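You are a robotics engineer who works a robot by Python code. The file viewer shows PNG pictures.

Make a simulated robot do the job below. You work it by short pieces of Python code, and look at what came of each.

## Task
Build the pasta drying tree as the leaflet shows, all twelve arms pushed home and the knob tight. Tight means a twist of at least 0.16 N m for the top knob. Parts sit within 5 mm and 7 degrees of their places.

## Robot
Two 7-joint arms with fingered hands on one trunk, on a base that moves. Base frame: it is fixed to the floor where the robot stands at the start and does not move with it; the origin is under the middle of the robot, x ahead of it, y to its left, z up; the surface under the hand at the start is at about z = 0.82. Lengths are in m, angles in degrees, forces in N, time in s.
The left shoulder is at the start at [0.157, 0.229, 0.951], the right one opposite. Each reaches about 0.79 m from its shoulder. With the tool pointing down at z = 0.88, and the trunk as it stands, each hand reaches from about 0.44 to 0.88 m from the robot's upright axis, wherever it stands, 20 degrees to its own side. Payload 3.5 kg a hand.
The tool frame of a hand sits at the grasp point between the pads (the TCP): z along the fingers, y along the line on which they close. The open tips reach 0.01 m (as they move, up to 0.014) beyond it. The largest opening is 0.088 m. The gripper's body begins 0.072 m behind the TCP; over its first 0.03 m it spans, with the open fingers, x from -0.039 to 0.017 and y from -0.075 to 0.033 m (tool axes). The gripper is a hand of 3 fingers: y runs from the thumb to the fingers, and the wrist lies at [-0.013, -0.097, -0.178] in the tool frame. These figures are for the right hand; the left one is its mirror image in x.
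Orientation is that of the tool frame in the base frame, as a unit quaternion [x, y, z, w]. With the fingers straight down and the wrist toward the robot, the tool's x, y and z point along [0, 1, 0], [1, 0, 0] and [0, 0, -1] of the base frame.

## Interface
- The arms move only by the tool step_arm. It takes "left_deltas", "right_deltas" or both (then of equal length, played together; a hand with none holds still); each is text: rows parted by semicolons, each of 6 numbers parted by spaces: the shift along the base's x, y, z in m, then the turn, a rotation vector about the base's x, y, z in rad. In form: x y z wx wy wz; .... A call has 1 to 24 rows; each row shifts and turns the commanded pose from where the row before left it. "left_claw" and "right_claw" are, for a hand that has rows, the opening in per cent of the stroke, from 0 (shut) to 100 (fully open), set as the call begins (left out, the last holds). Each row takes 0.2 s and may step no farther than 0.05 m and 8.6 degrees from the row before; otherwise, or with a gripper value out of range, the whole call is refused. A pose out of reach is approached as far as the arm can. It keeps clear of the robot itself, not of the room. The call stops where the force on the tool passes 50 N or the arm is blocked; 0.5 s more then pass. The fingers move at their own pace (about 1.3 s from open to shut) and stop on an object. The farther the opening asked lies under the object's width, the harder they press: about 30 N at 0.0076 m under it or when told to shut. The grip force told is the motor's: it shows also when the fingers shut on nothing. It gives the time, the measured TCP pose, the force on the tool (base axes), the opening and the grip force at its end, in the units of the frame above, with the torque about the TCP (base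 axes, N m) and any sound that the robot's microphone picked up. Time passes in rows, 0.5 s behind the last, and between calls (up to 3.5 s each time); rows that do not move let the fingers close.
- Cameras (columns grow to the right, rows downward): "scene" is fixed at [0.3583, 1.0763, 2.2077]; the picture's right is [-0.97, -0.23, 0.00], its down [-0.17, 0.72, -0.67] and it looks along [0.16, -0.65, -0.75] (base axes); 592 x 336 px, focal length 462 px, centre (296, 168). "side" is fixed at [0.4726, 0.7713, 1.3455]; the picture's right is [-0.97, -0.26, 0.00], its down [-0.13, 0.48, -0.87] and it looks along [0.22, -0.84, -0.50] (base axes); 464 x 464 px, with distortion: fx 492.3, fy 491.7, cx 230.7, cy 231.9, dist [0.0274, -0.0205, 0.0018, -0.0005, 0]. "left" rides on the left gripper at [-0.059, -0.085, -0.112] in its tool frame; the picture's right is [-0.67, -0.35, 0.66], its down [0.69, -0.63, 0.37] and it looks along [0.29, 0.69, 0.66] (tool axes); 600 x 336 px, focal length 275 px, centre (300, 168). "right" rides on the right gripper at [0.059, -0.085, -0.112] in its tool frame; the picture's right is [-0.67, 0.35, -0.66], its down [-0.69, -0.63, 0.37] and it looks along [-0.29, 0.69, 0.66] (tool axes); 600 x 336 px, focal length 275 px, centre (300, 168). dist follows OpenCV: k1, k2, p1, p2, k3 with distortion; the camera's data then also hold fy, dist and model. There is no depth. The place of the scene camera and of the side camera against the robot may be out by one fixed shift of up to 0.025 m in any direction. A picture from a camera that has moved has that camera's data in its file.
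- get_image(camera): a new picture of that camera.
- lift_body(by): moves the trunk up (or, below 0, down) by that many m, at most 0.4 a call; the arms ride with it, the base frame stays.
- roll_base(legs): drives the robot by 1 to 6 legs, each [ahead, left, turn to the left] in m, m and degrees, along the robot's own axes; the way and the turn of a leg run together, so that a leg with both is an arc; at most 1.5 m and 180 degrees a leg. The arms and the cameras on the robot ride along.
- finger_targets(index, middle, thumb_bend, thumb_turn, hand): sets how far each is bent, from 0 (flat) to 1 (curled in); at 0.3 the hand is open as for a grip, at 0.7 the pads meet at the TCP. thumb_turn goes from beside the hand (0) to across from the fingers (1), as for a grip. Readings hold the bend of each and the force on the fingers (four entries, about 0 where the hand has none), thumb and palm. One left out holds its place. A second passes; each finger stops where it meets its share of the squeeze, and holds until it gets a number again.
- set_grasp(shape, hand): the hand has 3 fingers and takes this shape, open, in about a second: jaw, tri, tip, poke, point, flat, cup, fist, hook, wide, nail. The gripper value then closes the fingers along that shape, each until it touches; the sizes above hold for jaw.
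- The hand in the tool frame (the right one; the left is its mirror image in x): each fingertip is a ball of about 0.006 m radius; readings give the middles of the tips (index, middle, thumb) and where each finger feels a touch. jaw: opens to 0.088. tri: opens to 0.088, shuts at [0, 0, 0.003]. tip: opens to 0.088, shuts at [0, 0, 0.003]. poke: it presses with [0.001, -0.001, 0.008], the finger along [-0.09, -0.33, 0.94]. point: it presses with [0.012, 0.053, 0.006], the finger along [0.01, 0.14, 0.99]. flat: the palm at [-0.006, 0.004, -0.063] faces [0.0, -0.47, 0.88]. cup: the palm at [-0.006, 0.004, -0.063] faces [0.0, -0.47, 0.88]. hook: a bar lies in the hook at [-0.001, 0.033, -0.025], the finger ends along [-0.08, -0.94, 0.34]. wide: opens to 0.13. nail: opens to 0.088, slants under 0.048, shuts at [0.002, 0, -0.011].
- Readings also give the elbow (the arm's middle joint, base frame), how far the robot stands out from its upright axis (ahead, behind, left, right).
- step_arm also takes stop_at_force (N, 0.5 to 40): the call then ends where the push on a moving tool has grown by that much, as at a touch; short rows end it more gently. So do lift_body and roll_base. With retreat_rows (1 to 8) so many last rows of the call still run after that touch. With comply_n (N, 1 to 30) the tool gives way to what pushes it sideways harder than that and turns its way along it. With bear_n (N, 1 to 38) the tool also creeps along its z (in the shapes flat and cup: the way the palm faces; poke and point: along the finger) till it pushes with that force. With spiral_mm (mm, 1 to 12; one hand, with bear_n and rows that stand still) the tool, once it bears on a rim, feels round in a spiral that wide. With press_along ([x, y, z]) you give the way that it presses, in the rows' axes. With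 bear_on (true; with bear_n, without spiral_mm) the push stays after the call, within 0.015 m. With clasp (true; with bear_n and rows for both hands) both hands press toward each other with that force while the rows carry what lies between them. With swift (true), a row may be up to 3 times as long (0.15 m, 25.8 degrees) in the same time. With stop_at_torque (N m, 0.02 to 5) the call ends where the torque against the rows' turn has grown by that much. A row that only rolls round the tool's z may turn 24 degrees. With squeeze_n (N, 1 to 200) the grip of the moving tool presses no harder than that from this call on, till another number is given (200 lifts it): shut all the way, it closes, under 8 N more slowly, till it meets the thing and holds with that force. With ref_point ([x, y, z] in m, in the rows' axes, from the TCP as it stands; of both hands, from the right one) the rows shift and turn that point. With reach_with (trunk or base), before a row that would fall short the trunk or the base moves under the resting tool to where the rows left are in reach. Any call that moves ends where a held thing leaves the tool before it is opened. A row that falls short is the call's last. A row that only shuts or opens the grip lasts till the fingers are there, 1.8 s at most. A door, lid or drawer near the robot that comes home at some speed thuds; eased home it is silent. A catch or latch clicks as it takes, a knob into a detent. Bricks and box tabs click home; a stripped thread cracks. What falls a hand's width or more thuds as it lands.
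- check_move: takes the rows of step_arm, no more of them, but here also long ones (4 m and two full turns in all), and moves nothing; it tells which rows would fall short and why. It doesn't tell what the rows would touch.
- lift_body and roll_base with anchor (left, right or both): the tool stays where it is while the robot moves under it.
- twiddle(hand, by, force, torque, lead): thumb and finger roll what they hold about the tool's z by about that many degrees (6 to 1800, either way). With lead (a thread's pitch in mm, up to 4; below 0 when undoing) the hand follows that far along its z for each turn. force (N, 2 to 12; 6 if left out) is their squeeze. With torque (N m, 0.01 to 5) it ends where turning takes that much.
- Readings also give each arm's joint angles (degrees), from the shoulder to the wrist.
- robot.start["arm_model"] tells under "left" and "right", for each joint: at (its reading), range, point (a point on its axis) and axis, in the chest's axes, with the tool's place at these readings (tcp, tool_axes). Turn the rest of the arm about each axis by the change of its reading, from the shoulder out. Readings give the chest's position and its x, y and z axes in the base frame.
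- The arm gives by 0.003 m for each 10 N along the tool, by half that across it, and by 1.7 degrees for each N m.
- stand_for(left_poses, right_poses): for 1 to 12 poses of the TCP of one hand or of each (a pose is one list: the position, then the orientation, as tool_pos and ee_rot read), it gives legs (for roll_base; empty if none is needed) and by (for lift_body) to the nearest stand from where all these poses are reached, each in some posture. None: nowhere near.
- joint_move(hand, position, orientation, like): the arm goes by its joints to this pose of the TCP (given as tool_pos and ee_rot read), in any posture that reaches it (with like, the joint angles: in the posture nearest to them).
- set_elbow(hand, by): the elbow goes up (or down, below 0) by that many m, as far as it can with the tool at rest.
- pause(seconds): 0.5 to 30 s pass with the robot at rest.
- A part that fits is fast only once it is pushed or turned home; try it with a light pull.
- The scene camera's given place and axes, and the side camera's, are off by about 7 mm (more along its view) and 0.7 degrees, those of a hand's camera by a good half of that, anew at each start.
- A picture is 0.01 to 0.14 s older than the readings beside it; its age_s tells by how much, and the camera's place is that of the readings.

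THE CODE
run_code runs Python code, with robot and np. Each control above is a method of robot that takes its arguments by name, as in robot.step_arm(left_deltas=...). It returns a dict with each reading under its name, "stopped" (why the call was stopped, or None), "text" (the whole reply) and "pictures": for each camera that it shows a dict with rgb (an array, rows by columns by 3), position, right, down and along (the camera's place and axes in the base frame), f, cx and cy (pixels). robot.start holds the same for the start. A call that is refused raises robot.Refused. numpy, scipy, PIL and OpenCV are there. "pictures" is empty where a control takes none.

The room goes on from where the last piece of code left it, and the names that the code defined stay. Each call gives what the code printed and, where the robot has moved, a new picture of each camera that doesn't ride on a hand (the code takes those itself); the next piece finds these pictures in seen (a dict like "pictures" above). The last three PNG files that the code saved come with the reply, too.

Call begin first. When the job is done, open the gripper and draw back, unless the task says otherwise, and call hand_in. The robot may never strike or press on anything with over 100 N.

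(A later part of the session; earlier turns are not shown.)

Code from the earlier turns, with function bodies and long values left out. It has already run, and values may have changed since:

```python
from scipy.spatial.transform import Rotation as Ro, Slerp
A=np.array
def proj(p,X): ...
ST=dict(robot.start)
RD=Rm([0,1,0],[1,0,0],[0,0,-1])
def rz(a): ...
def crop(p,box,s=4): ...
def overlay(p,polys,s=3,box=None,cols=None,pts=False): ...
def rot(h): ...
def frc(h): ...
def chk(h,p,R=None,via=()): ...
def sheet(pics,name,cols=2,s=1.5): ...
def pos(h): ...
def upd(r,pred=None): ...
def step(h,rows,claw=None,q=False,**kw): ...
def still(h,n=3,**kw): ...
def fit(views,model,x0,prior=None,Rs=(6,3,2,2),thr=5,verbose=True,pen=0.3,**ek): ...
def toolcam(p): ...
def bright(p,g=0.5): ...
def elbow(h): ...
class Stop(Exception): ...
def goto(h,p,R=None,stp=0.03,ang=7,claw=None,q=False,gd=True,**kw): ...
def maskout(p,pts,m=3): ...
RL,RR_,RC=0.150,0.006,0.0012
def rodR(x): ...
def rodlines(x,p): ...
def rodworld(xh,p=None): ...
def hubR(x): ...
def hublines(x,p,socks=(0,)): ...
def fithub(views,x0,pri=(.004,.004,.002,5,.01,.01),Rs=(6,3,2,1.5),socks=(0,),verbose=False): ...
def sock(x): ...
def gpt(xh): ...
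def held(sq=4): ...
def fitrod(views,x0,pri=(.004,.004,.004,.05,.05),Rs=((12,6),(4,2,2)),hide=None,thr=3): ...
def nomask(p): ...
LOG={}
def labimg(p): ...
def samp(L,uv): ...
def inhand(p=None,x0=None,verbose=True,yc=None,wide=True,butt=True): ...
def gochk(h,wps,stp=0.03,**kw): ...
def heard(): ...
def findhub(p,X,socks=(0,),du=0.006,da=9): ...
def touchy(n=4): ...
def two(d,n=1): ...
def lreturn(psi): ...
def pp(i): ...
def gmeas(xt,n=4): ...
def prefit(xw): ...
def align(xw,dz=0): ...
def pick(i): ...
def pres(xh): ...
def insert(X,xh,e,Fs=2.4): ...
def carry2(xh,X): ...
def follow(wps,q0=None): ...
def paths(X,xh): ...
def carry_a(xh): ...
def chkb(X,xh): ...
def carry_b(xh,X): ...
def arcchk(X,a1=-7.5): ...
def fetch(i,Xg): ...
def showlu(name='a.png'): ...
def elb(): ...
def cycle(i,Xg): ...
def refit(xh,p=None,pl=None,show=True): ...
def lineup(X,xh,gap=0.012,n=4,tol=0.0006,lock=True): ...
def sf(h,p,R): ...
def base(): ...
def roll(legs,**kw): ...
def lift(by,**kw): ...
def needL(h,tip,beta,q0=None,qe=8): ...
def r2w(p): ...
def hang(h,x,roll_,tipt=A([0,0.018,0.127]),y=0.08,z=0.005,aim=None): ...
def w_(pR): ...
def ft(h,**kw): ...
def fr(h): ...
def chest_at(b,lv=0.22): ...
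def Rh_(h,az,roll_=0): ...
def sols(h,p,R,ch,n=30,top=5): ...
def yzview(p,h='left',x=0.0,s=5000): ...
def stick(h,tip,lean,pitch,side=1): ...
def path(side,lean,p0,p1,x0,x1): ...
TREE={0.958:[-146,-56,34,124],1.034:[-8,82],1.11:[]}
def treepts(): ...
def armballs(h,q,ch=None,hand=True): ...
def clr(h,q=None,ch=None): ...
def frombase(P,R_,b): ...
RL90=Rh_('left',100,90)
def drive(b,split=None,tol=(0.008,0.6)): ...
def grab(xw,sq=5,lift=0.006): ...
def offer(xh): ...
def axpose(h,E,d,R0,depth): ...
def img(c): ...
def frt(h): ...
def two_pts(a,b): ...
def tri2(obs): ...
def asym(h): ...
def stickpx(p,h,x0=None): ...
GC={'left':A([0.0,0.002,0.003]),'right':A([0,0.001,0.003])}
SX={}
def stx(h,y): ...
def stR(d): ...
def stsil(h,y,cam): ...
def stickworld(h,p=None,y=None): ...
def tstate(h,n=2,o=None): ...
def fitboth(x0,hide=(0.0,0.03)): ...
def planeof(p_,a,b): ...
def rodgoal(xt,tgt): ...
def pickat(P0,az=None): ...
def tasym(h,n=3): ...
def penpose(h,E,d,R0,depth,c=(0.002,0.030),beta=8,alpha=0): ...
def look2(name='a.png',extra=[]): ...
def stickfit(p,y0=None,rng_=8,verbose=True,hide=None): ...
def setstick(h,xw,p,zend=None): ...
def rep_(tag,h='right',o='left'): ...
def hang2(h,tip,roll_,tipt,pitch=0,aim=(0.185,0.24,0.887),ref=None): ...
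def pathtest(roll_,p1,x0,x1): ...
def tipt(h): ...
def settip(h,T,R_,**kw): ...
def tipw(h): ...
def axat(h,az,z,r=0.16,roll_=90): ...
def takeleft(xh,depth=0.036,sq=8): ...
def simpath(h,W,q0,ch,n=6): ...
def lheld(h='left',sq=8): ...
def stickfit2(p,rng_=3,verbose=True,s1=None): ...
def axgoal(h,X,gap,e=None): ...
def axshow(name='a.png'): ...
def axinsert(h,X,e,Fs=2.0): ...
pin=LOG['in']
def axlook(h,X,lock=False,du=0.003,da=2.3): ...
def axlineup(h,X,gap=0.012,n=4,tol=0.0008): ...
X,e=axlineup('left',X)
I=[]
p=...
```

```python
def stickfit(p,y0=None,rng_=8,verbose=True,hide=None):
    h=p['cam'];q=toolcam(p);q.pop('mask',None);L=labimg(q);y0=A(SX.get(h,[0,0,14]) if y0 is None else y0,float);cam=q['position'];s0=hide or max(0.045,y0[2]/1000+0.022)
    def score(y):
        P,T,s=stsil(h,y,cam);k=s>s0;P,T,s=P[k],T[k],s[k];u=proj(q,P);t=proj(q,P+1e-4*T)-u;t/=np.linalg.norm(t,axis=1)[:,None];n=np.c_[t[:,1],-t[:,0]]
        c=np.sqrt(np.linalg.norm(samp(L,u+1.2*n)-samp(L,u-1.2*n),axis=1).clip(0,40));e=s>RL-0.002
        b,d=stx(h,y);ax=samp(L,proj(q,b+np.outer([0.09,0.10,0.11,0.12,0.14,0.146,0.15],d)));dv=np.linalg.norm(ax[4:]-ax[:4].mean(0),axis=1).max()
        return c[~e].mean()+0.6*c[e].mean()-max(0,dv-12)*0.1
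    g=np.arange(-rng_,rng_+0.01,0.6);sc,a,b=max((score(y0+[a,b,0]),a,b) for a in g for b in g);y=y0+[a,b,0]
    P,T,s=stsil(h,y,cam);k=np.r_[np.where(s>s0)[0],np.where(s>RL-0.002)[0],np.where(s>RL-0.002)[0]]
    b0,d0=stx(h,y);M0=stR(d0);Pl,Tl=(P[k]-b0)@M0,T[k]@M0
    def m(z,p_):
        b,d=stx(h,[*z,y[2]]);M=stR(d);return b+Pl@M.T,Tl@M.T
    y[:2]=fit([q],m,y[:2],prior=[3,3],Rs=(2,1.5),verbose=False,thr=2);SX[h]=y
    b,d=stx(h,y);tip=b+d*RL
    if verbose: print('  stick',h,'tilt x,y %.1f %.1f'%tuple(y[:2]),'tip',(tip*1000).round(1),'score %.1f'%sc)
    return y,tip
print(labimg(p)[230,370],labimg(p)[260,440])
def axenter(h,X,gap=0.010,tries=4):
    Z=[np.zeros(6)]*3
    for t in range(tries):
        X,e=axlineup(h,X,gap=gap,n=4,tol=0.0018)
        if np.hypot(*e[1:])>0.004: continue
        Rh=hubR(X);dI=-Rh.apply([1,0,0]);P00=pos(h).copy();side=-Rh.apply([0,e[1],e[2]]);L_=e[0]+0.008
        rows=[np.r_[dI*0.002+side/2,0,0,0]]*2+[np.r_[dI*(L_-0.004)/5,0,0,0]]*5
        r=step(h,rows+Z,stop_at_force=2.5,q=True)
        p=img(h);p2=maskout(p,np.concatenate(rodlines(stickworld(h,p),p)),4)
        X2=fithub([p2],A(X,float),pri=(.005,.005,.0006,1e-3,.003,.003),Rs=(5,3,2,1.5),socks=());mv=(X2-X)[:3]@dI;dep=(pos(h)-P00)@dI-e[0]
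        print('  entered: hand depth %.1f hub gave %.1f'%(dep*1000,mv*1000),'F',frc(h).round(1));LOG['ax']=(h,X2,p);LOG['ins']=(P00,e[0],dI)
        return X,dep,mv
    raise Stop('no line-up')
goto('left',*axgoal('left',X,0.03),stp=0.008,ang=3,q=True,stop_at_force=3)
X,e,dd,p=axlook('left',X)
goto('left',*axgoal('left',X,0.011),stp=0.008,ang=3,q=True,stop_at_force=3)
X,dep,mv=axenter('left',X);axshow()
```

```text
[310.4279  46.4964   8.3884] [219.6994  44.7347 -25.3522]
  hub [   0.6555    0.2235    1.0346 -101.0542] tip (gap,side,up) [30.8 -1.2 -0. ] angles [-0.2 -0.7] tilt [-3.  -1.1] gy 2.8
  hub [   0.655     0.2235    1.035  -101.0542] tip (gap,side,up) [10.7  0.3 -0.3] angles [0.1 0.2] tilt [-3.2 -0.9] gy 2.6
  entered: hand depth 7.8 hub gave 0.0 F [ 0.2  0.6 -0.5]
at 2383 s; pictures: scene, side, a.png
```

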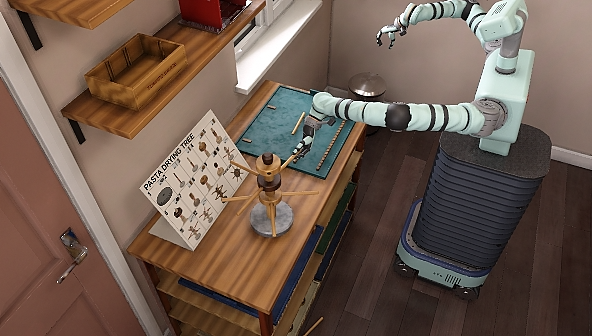

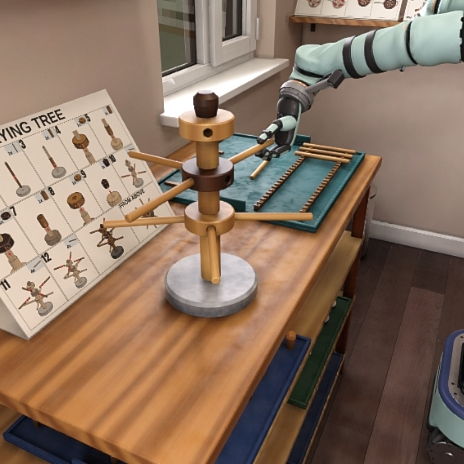

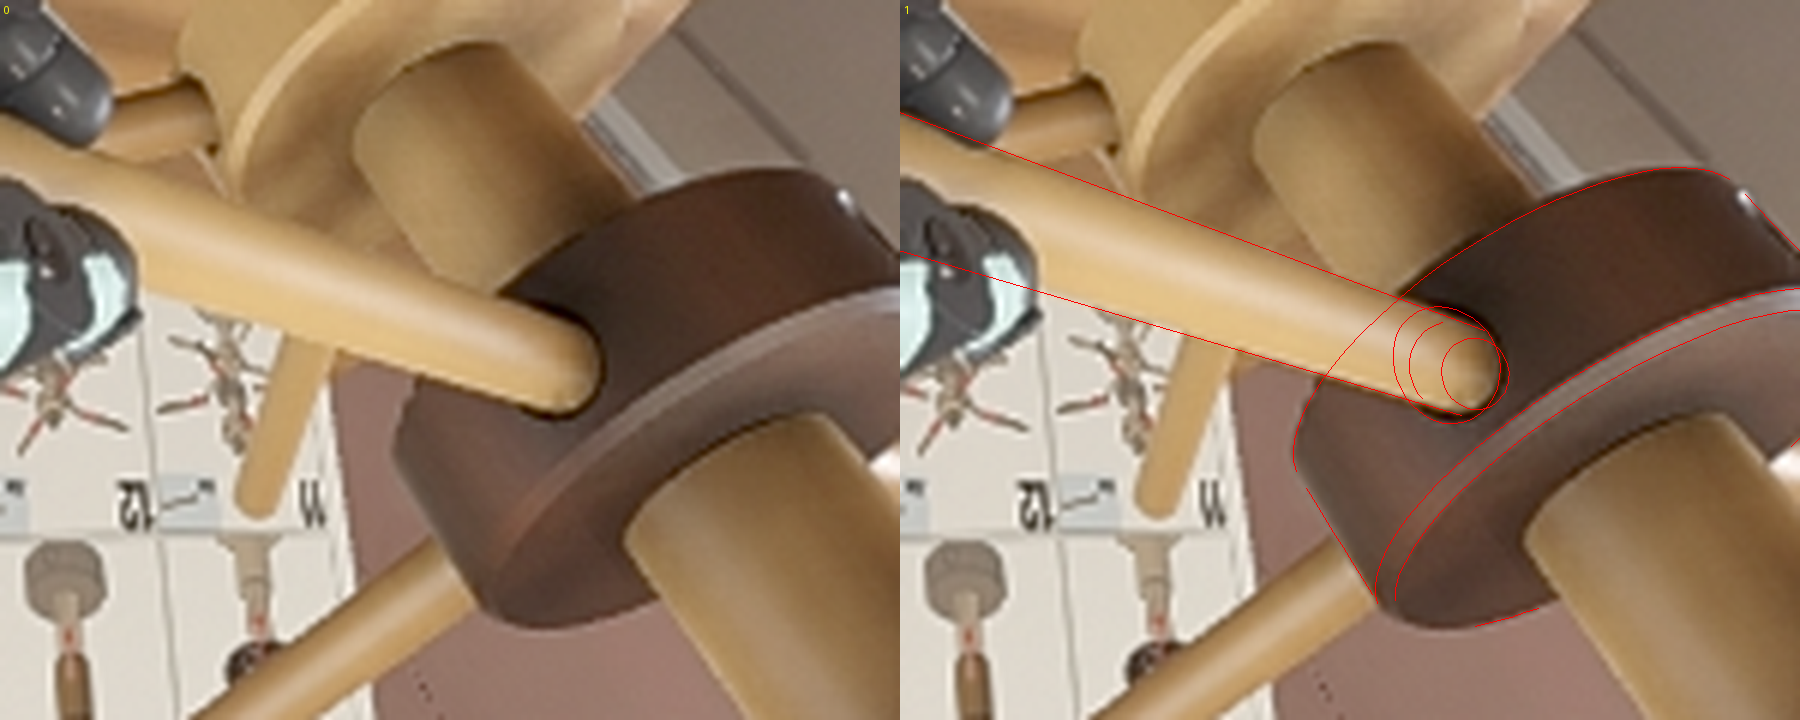

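```python
def axhome(h,X):
    P00,g0,dI=LOG['ins'];Z=[np.zeros(6)]*4;X2=A(X,float).copy();still(h,5,q=True);F0=frc(h).copy()
    dep=lambda:(pos(h)-P00)@dI-g0
    for tgt in(0.016,0.0225,0.025,0.0275,0.030,0.032,0.034):
        n=int(np.ceil((tgt-dep())/0.002))
        if n<1: continue
        r=step(h,[np.r_[dI*(tgt-dep())/n,0,0,0]]*n+Z,stop_at_force=2.8,q=True)
        p=img(h);p2=maskout(p,np.concatenate(rodlines(stickworld(h,p),p)),4)
        X2=fithub([p2],X2,pri=(.004,.004,.0006,1e-3,.003,.003),Rs=(4,3,2,1.5),socks=());mv=(X2-X)[:3]@dI;fa=-(frc(h)-F0)@dI
        print('  hand %.1f hub gave %.1f net %.1f Fax %.1f'%(dep()*1000,mv*1000,(dep()-mv)*1000,fa),heard());LOG['ax']=(h,X2,p)
        if mv>0.0035 or fa>2.2: break
    return dep(),mv
dep,mv=axhome('left',X);axshow()
```

```text
hand 16.1 hub gave -0.9 net 17.0 Fax 0.4 []
  hand 21.9 hub gave -0.4 net 22.4 Fax 0.5 []
  hand 25.1 hub gave 2.9 net 22.2 Fax 0.8 []
  hand 27.9 hub gave 6.1 net 21.8 Fax 0.7 []
at 2391 s; pictures: scene, side, a.png
```

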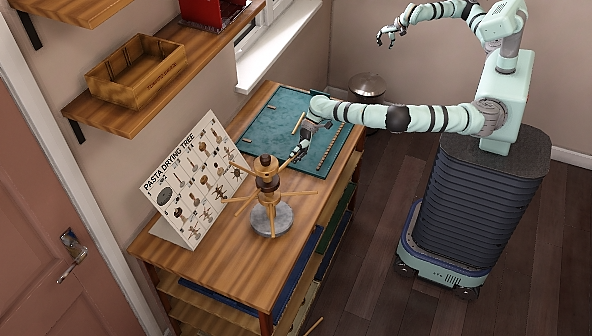

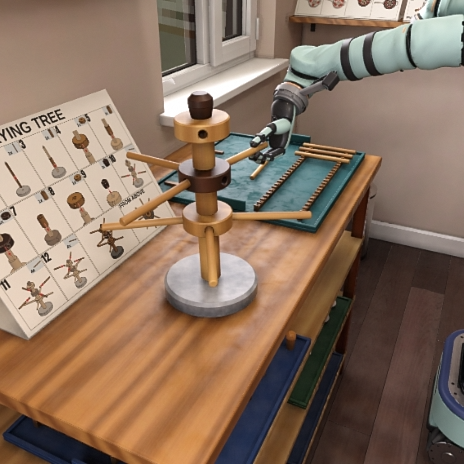

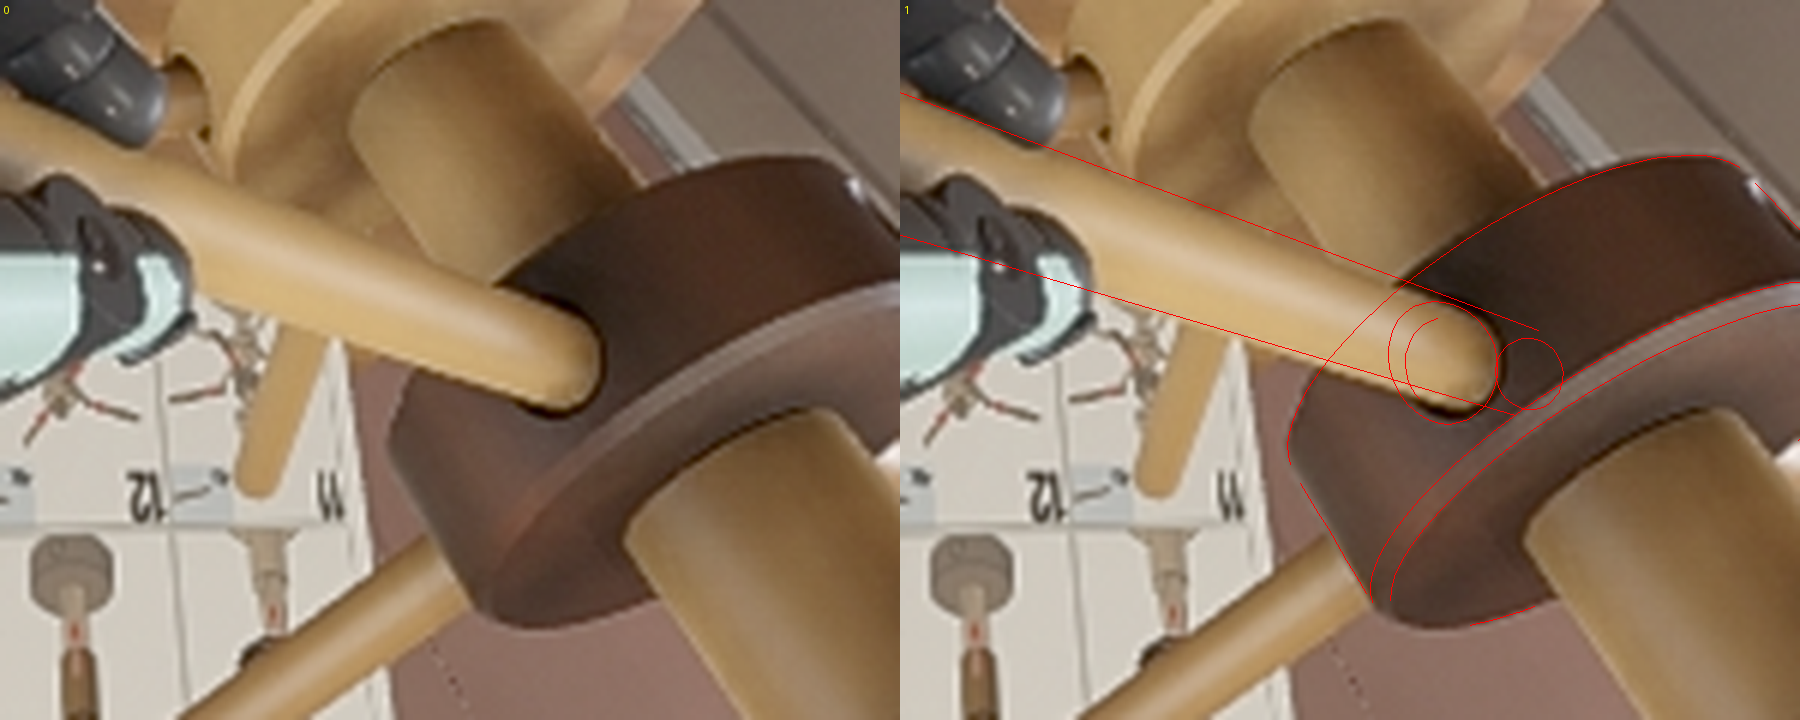

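```python
def axrelease(h,X,mv,back=0.075):
    P00,g0,dI=LOG['ins']
    if mv>0.0012: step(h,[np.r_[-dI*(mv-0.001)/4,0,0,0]]*4+[np.zeros(6)]*2,q=True)
    still(h,3,claw=45,q=True);goto(h,pos(h)-dI*back,stp=0.012,q=True,stop_at_force=3)
    p=img(h);X2=fithub([p],A(X,float),pri=(.003,.003,.0006,1e-3,.003,.003),Rs=(4,3,2,1.5),socks=())
    a=rz(X[3]).apply([1,0,0]);x0=two_pts(X2[:3]+a*0.167-[0,0,0.003],X2[:3]+a*0.017)
    LOG['rel']=(p,X2,x0);return p,X2,x0
p,X2,x0=axrelease('left',X,mv);print(X2)
x=fitrod([nomask(p)],x0,pri=(.003,.003,.003,.03,.03),hide=(0.11,0.2),Rs=((6,4),(3,2)));print(x,'radius %.1f'%(1000*np.hypot(*(x[:2]-X2[:2]))))
overlay(bright(p,0.7),rodlines(x,p)+hublines(X2,p,()),5,box=(270,130,560,336),cols=['red']).save('a.png')
```

```text
[   0.655     0.2229    1.0355 -101.0542    0.0028    0.0006]
[0.6304 0.0688 1.0232 1.3998 0.0605] radius 156.0
at 2398 s; pictures: scene, side, a.png
```

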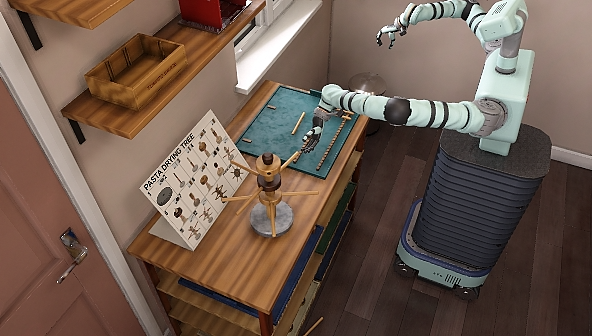

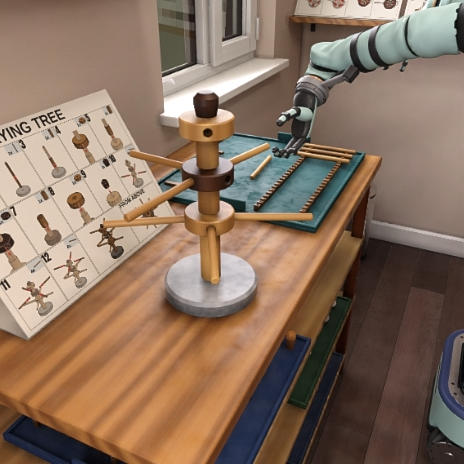

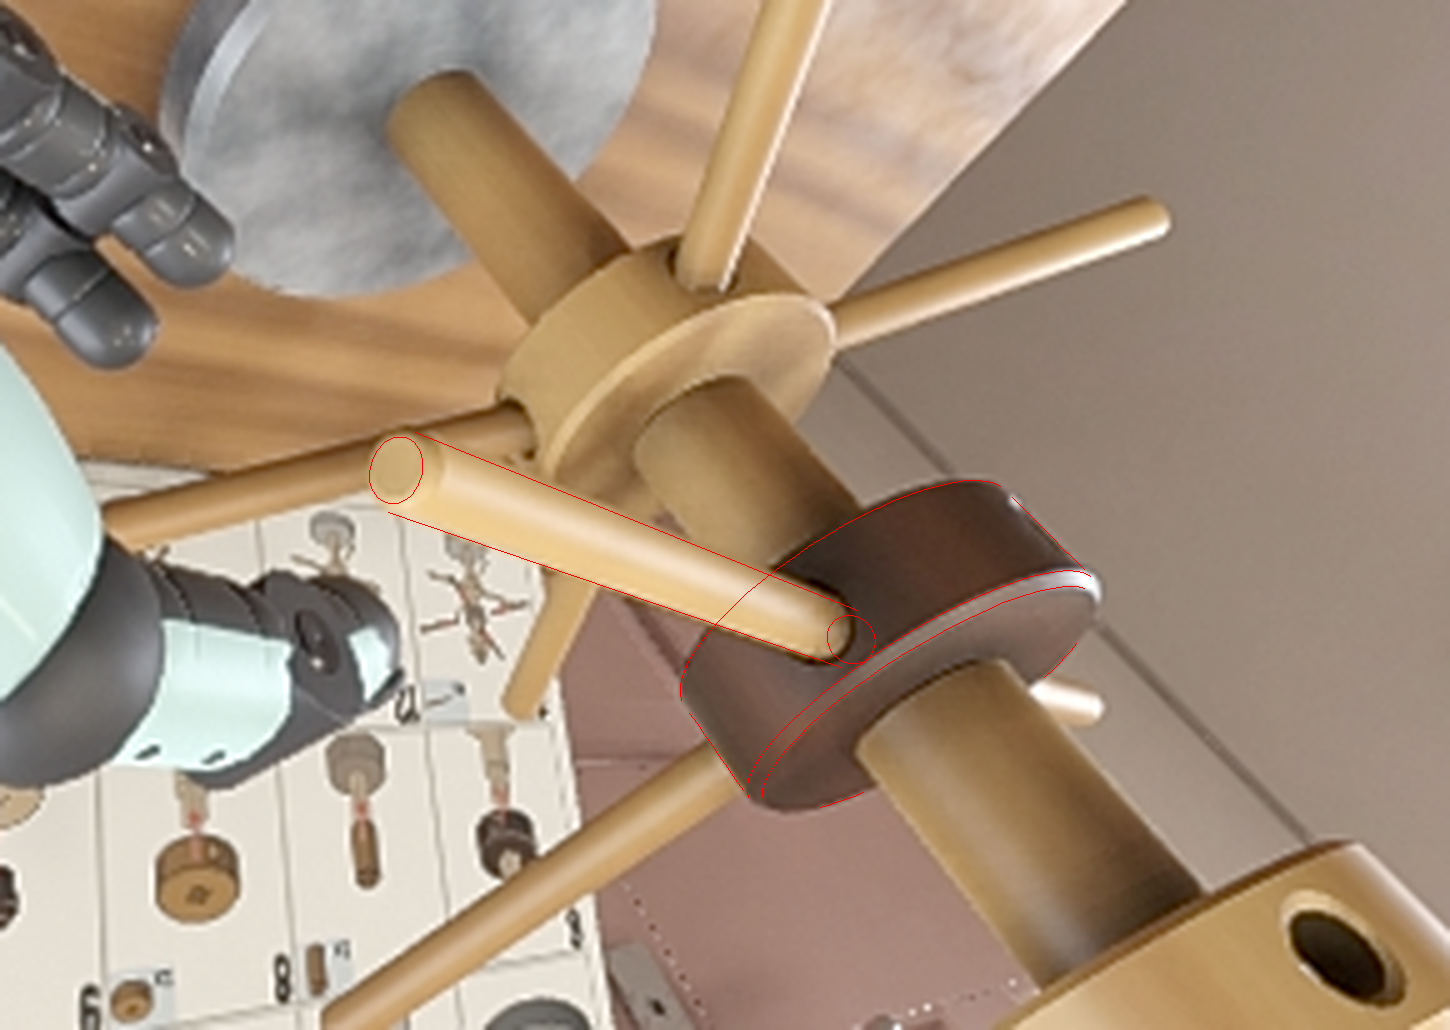

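```python
TREE[1.034]=[-11,79,-101];TREE[0.958]=[-149,-59,31,121];CN=A([0.655,0.223,0])
B0=(0.113,-0.36,0)
def takeleft(xh,depth=0.036,sq=8,off0=0.003):
    xw=rodworld(xh,LOG['ih']);d=rodR(xw).apply([1,0,0]);off=A([off0,0,0.])
    gochk('left',[axpose('left',xw[:3],d,RL90,-0.025)],stp=0.025)
    p=img('right');xh,q=inhand(p,xh,yc=LOG['yc'],wide=False,verbose=False);xw=rodworld(xh,p);d=rodR(xw).apply([1,0,0])
    for k in range(5):
        P,R_=axpose('left',xw[:3],d,RL90,depth);goto('left',P+R_.apply(off),R_,stp=0.012,stop_at_force=2.5,q=True)
        still('left',1,claw=0,squeeze_n=4,q=True);still('left',2,claw=0,squeeze_n=4,q=True);a,t=tasym('left',4);print('  left asym',a,None if t is None else t.round(1).tolist(),'off %.1f'%(off[0]*1000),'right z %.1f'%(gpt(xh)[2]*1000))
        if a is not None and abs(a+0.3)<1.8: still('left',2,claw=0,squeeze_n=sq,q=True);return xh
        if not held(4): raise Stop('right hold')
        still('left',2,claw=24,q=True);off[0]-=0 if a is None else np.clip((a+0.3)*0.00035,-0.0015,0.0015)
    raise Stop('asym')
def letgo_right(depth=36.):
    GC['left']=A([-0.001,0.0022,0.003]);SX['left']=A([0,0,depth])
    still('right',2,claw=40,q=True);goto('right',pos('right')+[0,-0.02,0.04],stp=0.014,q=True,stop_at_force=3);frt('left')
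    x,p,pl=fitboth(None,hide=(0.0,0.055));g0,s0=GC['left'].copy(),SX['left'].copy();setstick('left',x,pl);ov=SX['left'][2];GC['left'],SX['left']=g0,s0
    sheet([overlay(bright(pl,0.7),rodlines(x,pl),3,box=(270,100,570,336),cols=['red']),overlay(bright(p,0.7),rodlines(x,p),3,box=(100,50,400,316),cols=['red'])],'a.png',s=1)
    if abs(ov-depth)<3: SX['left'][2]=0.5*(ov+depth)
    gochk('right',[(pos('right')+[0,-0.03,0.03],rot('right')),(A([0.66,-0.66,1.02]),rz(-10)*RD)])
still('left',1,claw=24,q=True)
gochk('left',[axat('left',259,1.0356,0.27),(A([0.67,-0.14,1.035]),Rh_('left',225,90)),(A([0.70,-0.27,1.03]),Rh_('left',180,90)),(A([0.64,-0.33,1.04]),Rh_('left',135,90)),(A([0.54,-0.26,1.06]),RL90)])
drive(B0);print(pos('left'),A(ST['left_joint angles']).round(),pos('right'))
gochk('right',[(A([0.68,-0.45,0.98]),rz(30)*RD)])
xh=pick(9); xh=offer(xh)
xh=takeleft(xh);letgo_right()
```

```text
base [ 0.114 -0.355  0.2  ]  []
[ 0.6521 -0.1638  1.0592] [ 83.  82. -76.  96. -49.  61. -86.] [ 0.6613 -0.6508  1.0218]
  rod 9 off mm [-0.7  0.4 -0. ] 0.21 [0.17, 0.28]
  before closing: off mm [ 0.  -0.7  1.5] ends [0.33, 0.65]
  before closing: off mm [0.4 0.7 0.4] ends [0.25, 0.25]
  grip: TCP z 0.8476 touch z [2.9 3.  2.9] yc 0.5 image z 4.0 tip [75.8  1.4  4.2] az,el [ 0.7 -0.2] [0.06, 0.22] [2.6, 3.2, 5.7]
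  grip: TCP z 0.8533 touch z [3.2 3.3 3.1] yc 0.3 image z 3.8 tip [75.8  1.9  2.9] az,el [1.2 0.7] [0.15, 0.16] [2.7, 3.0, 5.6]
in hand: tip [75.9  5.6  1.1] grip yz [0.4 3.3] az,el 3.95 1.63 ends [0.05, 0.13] scores 35.0 17.6 5.2
  left asym None None off 3.0 right z 3.5
  left asym 1.799999999999999 [[-5.0, 4.9, 4.0], [2.9, 3.1, 2.9], [-0.8, -5.9, 3.3]] off 3.0 right z 3.5
  left asym 3.875 [[-6.0, 7.8, 3.6], [1.6, 4.0, 3.1], [-1.2, -2.9, 3.0]] off 2.3 right z 3.5
  left asym 0.7249999999999996 [[-5.9, 4.1, 4.0], [3.4, 3.4, 3.2], [-0.1, -6.3, 3.2]] off 0.8 right z 3.5
  left tips [[-7.7, 6.6, 5.1], [7.6, 5.8, 2.4], [0.4, -9.3, 2.4]] F [7.6, 3.9, 7.7] touch [[-5.0, 4.5, 3.7], [3.7, 3.9, 4.2], [0.0, -5.0, 2.7]] open 0.0014 grip 8.0 Fw [ 0.  -1.2 -0.2]
  stick left grip [-2.   1.5  3. ] tilt,overlap [-0.1 -2.8 39.4] tip [ -2.2  -3.9 113.5] wrist->tip 0.3064
at 2467 s; pictures: scene, side, a.png
```

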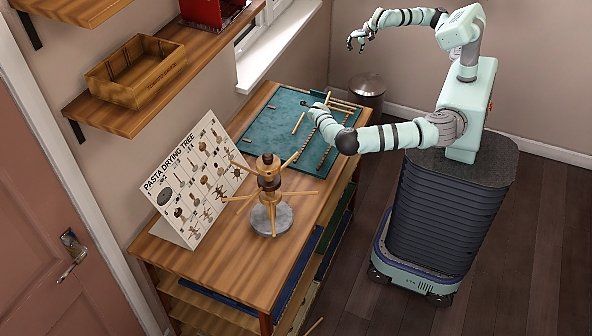

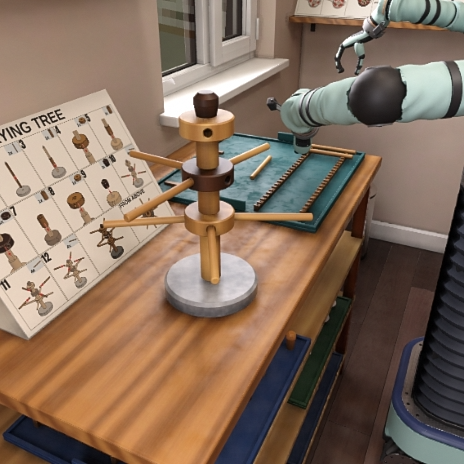

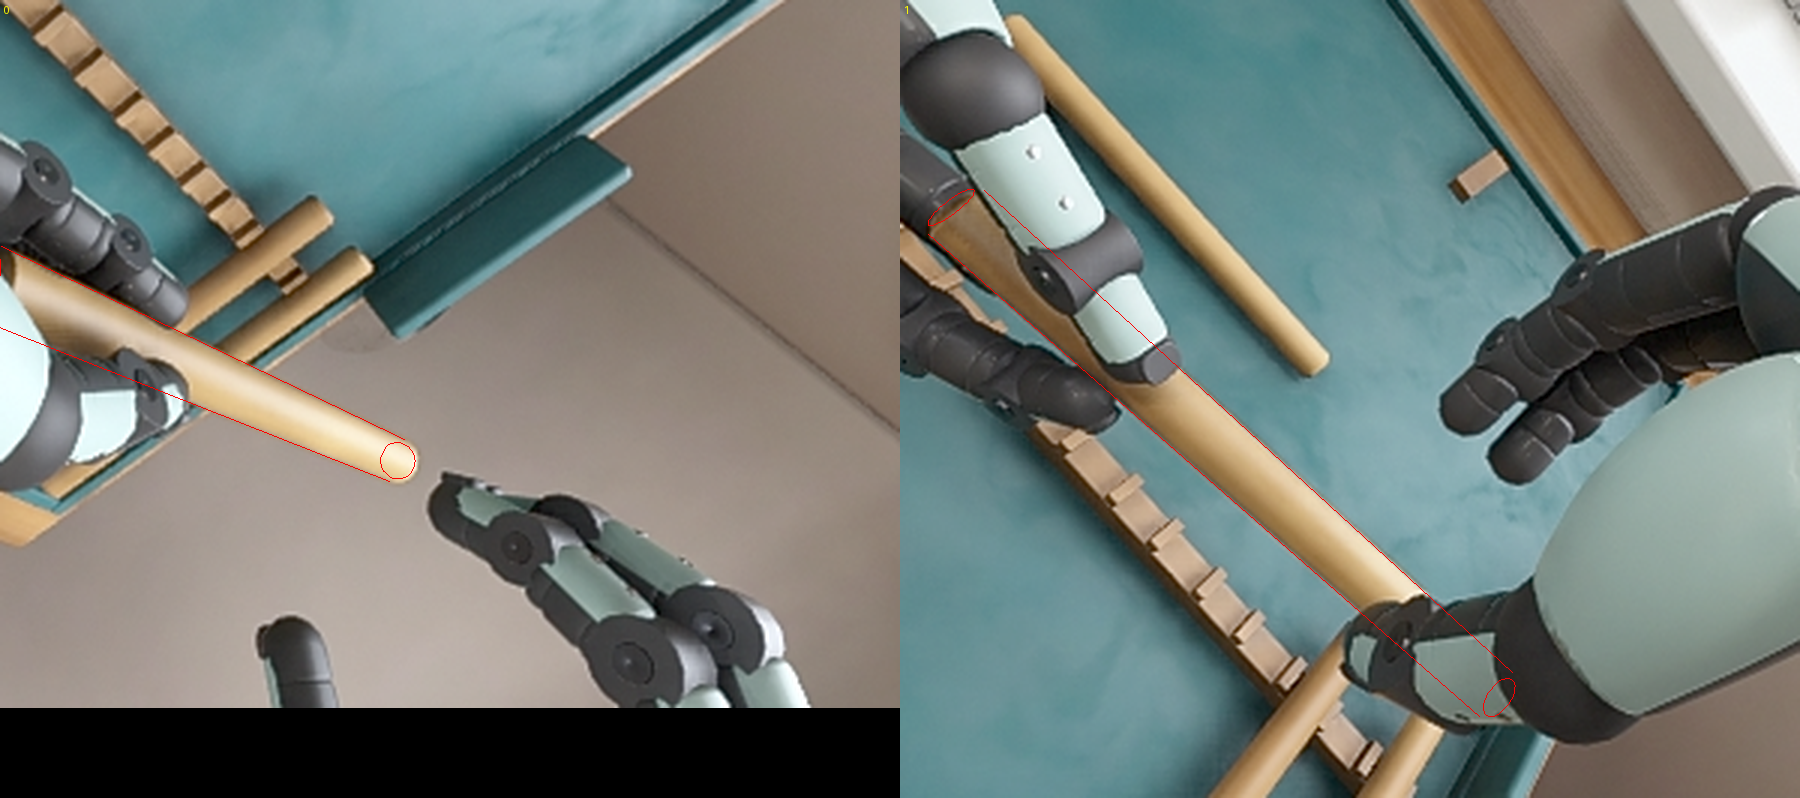

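```python
SX['left'][2]=38.5
def carry_l(W,h='left',stp=0.02):
    t_=chk(h,*W[-1],via=W[:-1])
    if 'every row' not in t_: print(t_);raise Stop('reach')
    for w in W:
        goto(h,*w,stp=stp,ang=6,q=True);y,tip=stickfit(img(h),rng_=5,verbose=False);print('  at',pos(h).round(3),'tilt',y[:2].round(1),'q',A(ST[h+'_joint angles']).round(),'clr',clr(h))
        if not lheld(h): raise Stop('hold')
carry_l([(pos('left')+[0.02,0.02,0.10],rot('left')),(A([0.76,-0.2,1.035]),Rh_('left',140,90))])
drive((-0.15,-0.25,0))
carry_l([(A([0.44,0.05,1.045]),Rh_('left',160,90)),(A([0.41,0.2,1.04]),Rh_('left',169,90)),axat('left',169,1.0356,0.22)])
X=A([0.655,0.223,1.035,169,0,0]);X,e,dd,p=axlook('left',X,du=0.006,da=6);axshow()
```

```text
at [ 0.693 -0.31   1.025] tilt [-0.2 -2.4] q [ 92.  59. -84.  88. -56.  49. -68.] clr (np.float64(0.125), np.float64(0.137))
  at [ 0.759 -0.2    1.035] tilt [ 1.  -3.9] q [ 118.   65. -125.   99.  -80.    5.   13.] clr (np.float64(0.13), np.float64(0.143))
base [-0.156 -0.255  0.1  ]  []
  at [0.44  0.05  1.045] tilt [ 0.5 -3.1] q [ 136.   82. -148.  114.   26.  -12.  -80.] clr (np.float64(0.136), np.float64(0.188))
  at [0.41 0.2  1.04] tilt [ 0.7 -3. ] q [ 136.  104. -148.  107.   85.  -14. -152.] clr (np.float64(0.168), np.float64(0.205))
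  at [0.439 0.265 1.036] tilt [ 1.9 -2.9] q [  21.   72.    6.   88.   97.  -63. -172.] clr (np.float64(0.179), np.float64(0.184))
  hub [  0.6573   0.2218   1.0339 167.268 ] tip (gap,side,up) [67.8  5.4  6.9] angles [-0.2 -4. ] tilt [ 2.  -3.6] gy 3.4
at 2483 s; pictures: scene, side, a.png
```

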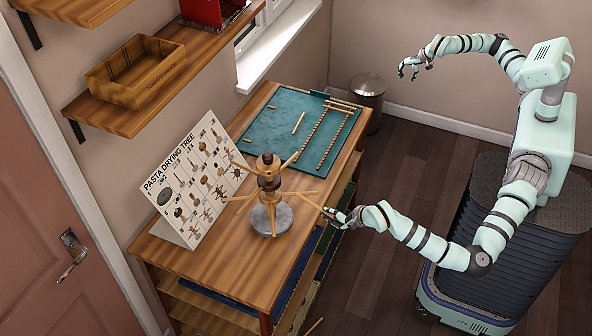

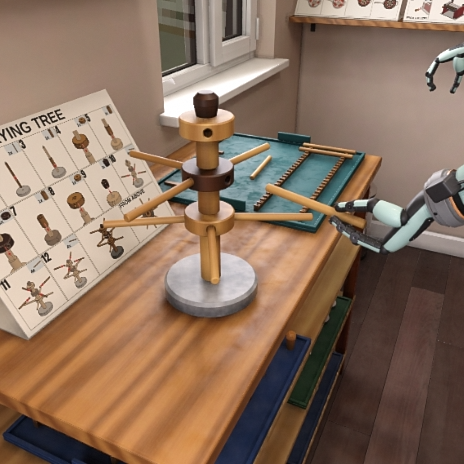

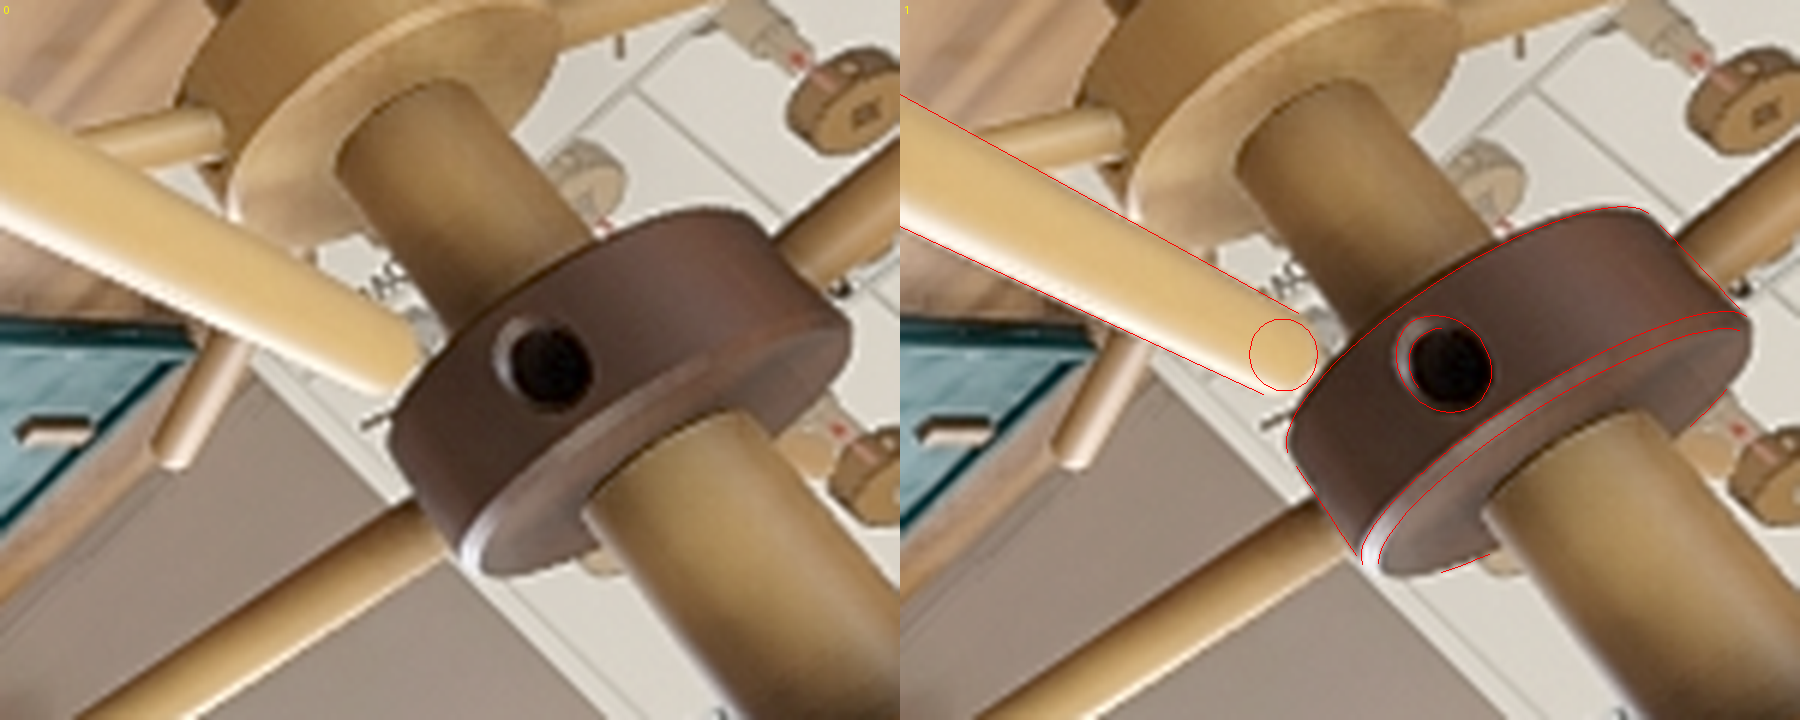

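```python
print(chk('left',*axgoal('left',X,-0.03),via=[axgoal('left',X,0.03)]))
r=upd(robot.set_elbow(hand='left',by=0.10),{'left':None});print(A(ST['left_joint angles']).round(),elbow('left'),r['stopped'])
X,e,dd,p=axlook('left',X,du=0.004,da=3)
def axgo(h,X):
    goto(h,*axgoal(h,X,0.03),stp=0.01,ang=3,q=True,stop_at_force=3)
    X,e,dd,p=axlook(h,X)
    goto(h,*axgoal(h,X,0.011),stp=0.008,ang=3,q=True,stop_at_force=3)
    X,dep,mv=axenter(h,X);axshow();return X,dep,mv
X,dep,mv=axgo('left',X)
```

```text
left hand would fall short: row 2 (row 2: joint 7 at its end (1 is at the shoulder); short by 0.036 m and 0.0 degrees; another posture of the arm reaches the last pose; with reach_with the robot looks for a place from which the rows are in reach)
[  21.   72.    6.   88.   97.  -63. -172.] [-0.0172  0.2691  1.0584] None
  hub [  0.6581   0.2214   1.0333 167.1809] tip (gap,side,up) [67.4  6.1  7.1] angles [-0.1 -3.8] tilt [ 2.1 -3.5] gy 3.4
  hub [  0.6572   0.2209   1.0339 167.2721] tip (gap,side,up) [29.7 -0.5 -2.2] angles [-0.3  0.3] tilt [ 2.3 -3.2] gy 3.7
  hub [  0.6574   0.2215   1.0344 167.2721] tip (gap,side,up) [11.4  1.   0. ] angles [-0.2  0.1] tilt [ 2.4 -3.3] gy 3.8
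  entered: hand depth -8.8 hub gave -0.6 F [-0.3  0.1 -0.7]
at 2488 s; pictures: scene, side, a.png
```

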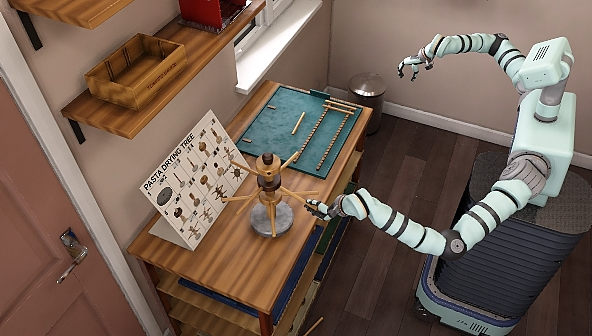

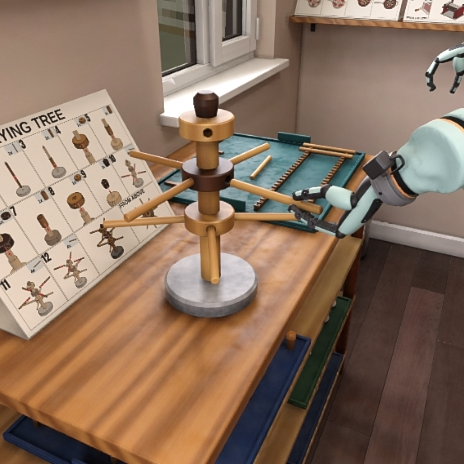

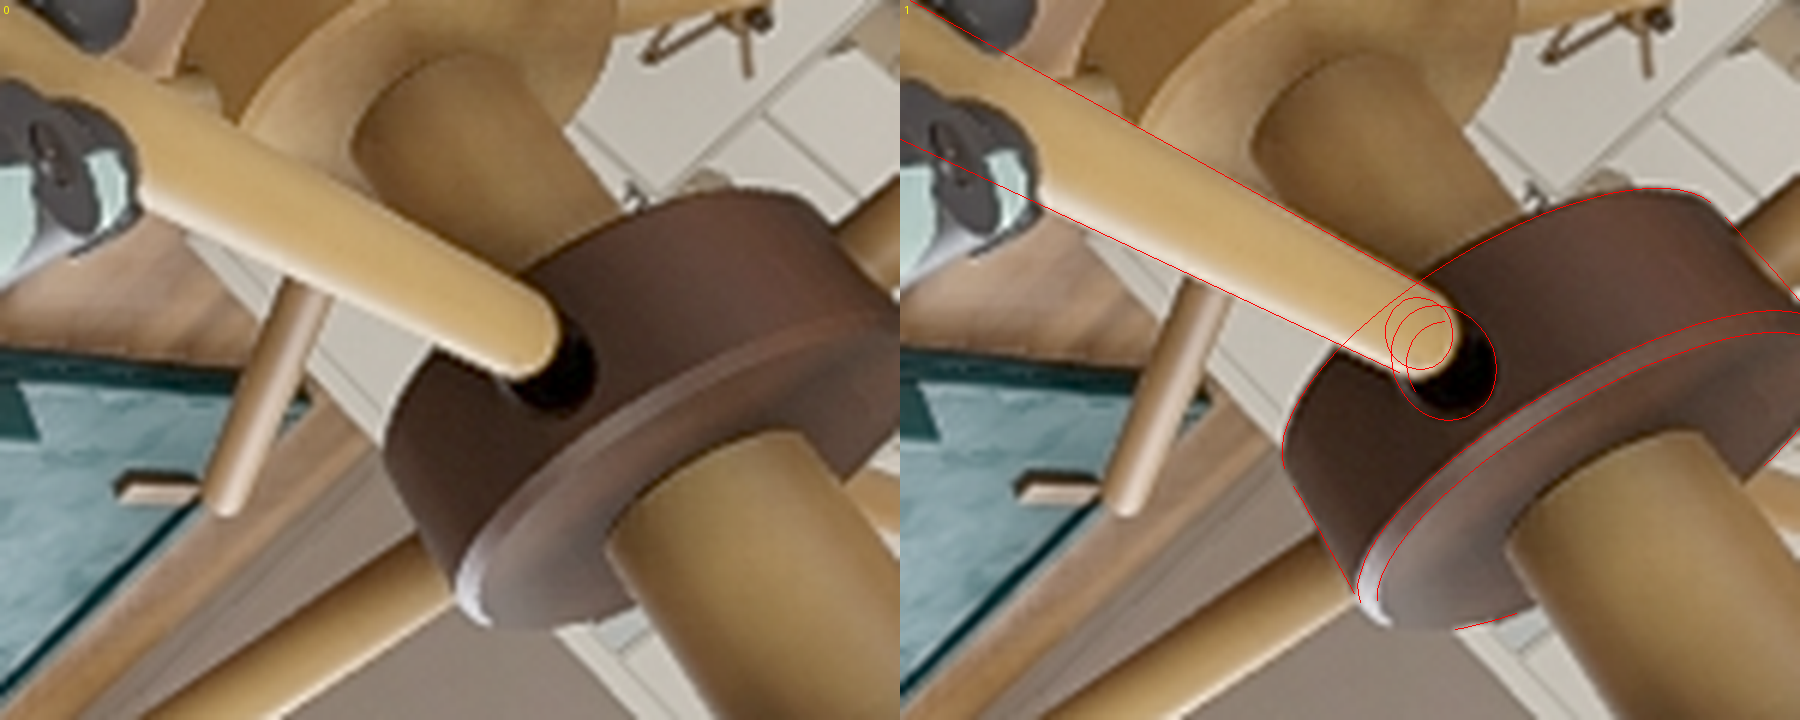

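```python
goto('left',*axgoal('left',X,0.07),stp=0.015,ang=3,q=True)
r=roll([[-0.03,0.2,0]],anchor='left');print(A(ST['left_joint angles']).round(),elbow('left'),pos('left'))
r=upd(robot.set_elbow(hand='left',by=0.06),{'left':None});print(A(ST['left_joint angles']).round(),elbow('left'),r['stopped'])
X,e,dd,p=axlook('left',X,du=0.006,da=4)
def axgo(h,X):
    t_=chk(h,*axgoal(h,X,-0.035),via=[axgoal(h,X,0.03)])
    if 'every row' not in t_: print(t_);raise Stop('reach')
    goto(h,*axgoal(h,X,0.03),stp=0.01,ang=3,q=True,stop_at_force=3)
    X,e,dd,p=axlook(h,X)
    goto(h,*axgoal(h,X,0.011),stp=0.008,ang=3,q=True,stop_at_force=3)
    X,dep,mv=axenter(h,X);axshow();return X,dep,mv
X,dep,mv=axgo('left',X)
```

```text
base [-0.185 -0.052  0.   ]  []
[  42.   60.  -13.  107.   75.  -84. -130.] [0.0355 0.4209 1.0349] [0.4374 0.27   1.0397]
[  48.   72.  -29.  108.   75.  -70. -126.] [0.0304 0.4447 1.0953] None
  hub [  0.6569   0.2218   1.0347 167.3572] tip (gap,side,up) [70.8  0.4  1.5] angles [-0.2  0.5] tilt [ 2.9 -2.8] gy 3.1
  hub [  0.656    0.2212   1.0343 167.3105] tip (gap,side,up) [29.2 -0.6 -0.4] angles [-0.3 -0.1] tilt [ 2.8 -3.2] gy 3.6
  hub [  0.6566   0.2212   1.0346 167.3105] tip (gap,side,up) [11.5 -0.  -0.6] angles [-0.  -0.3] tilt [ 2.7 -3.3] gy 3.8
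  entered: hand depth 8.3 hub gave 0.3 F [ 0.8 -0.  -0.1]
at 2501 s; pictures: scene, side, a.png
```

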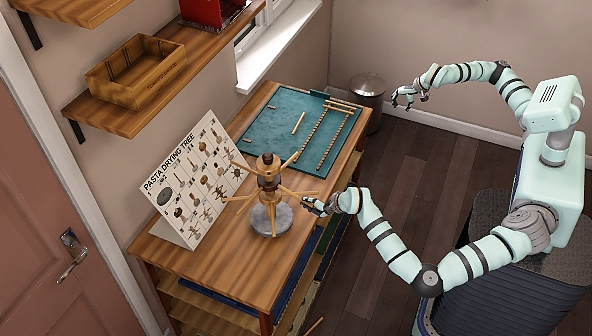

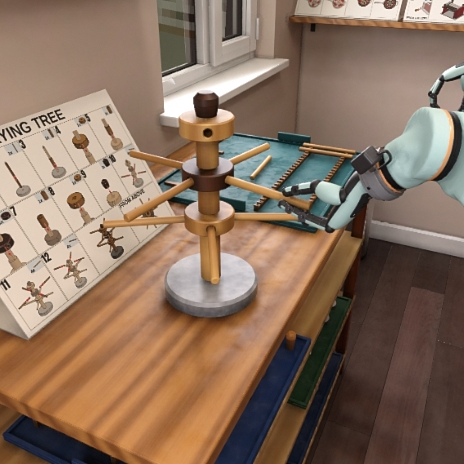

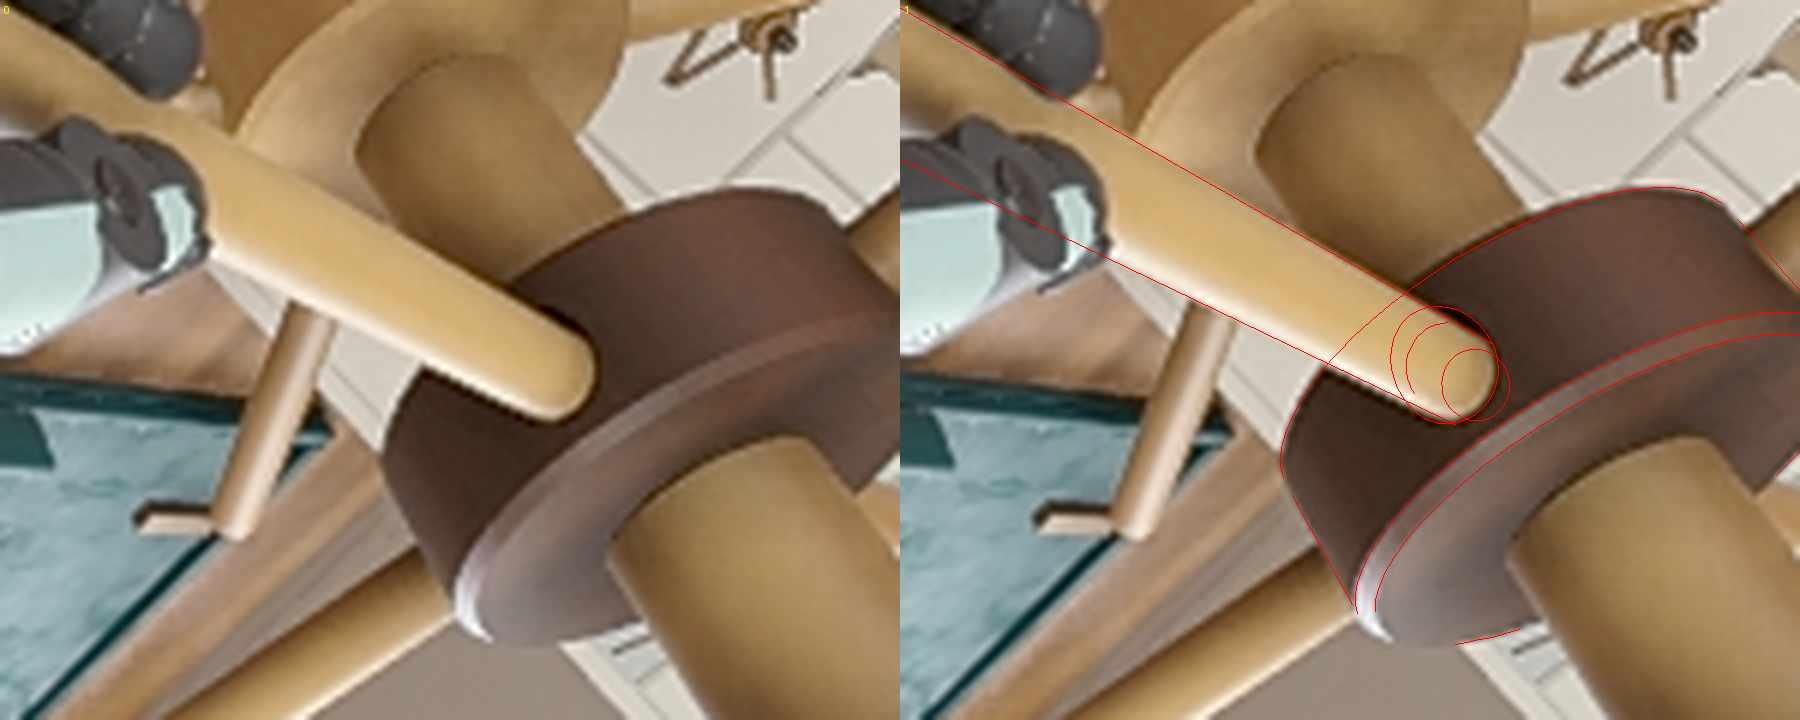

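```python
dep,mv=axhome('left',X);axshow()
if dep-mv>0.020:
    p,X2,x0=axrelease('left',X,mv);crop(bright(p,0.7),(270,130,560,336),5).save('b.png')
```

```text
hand 15.5 hub gave 0.6 net 15.0 Fax 0.0 []
  hand 22.2 hub gave 0.5 net 21.7 Fax 1.2 []
  hand 24.9 hub gave 3.2 net 21.7 Fax 0.4 []
  hand 27.6 hub gave 6.1 net 21.5 Fax 0.7 []
at 2515 s; pictures: scene, side, a.png, b.png
```

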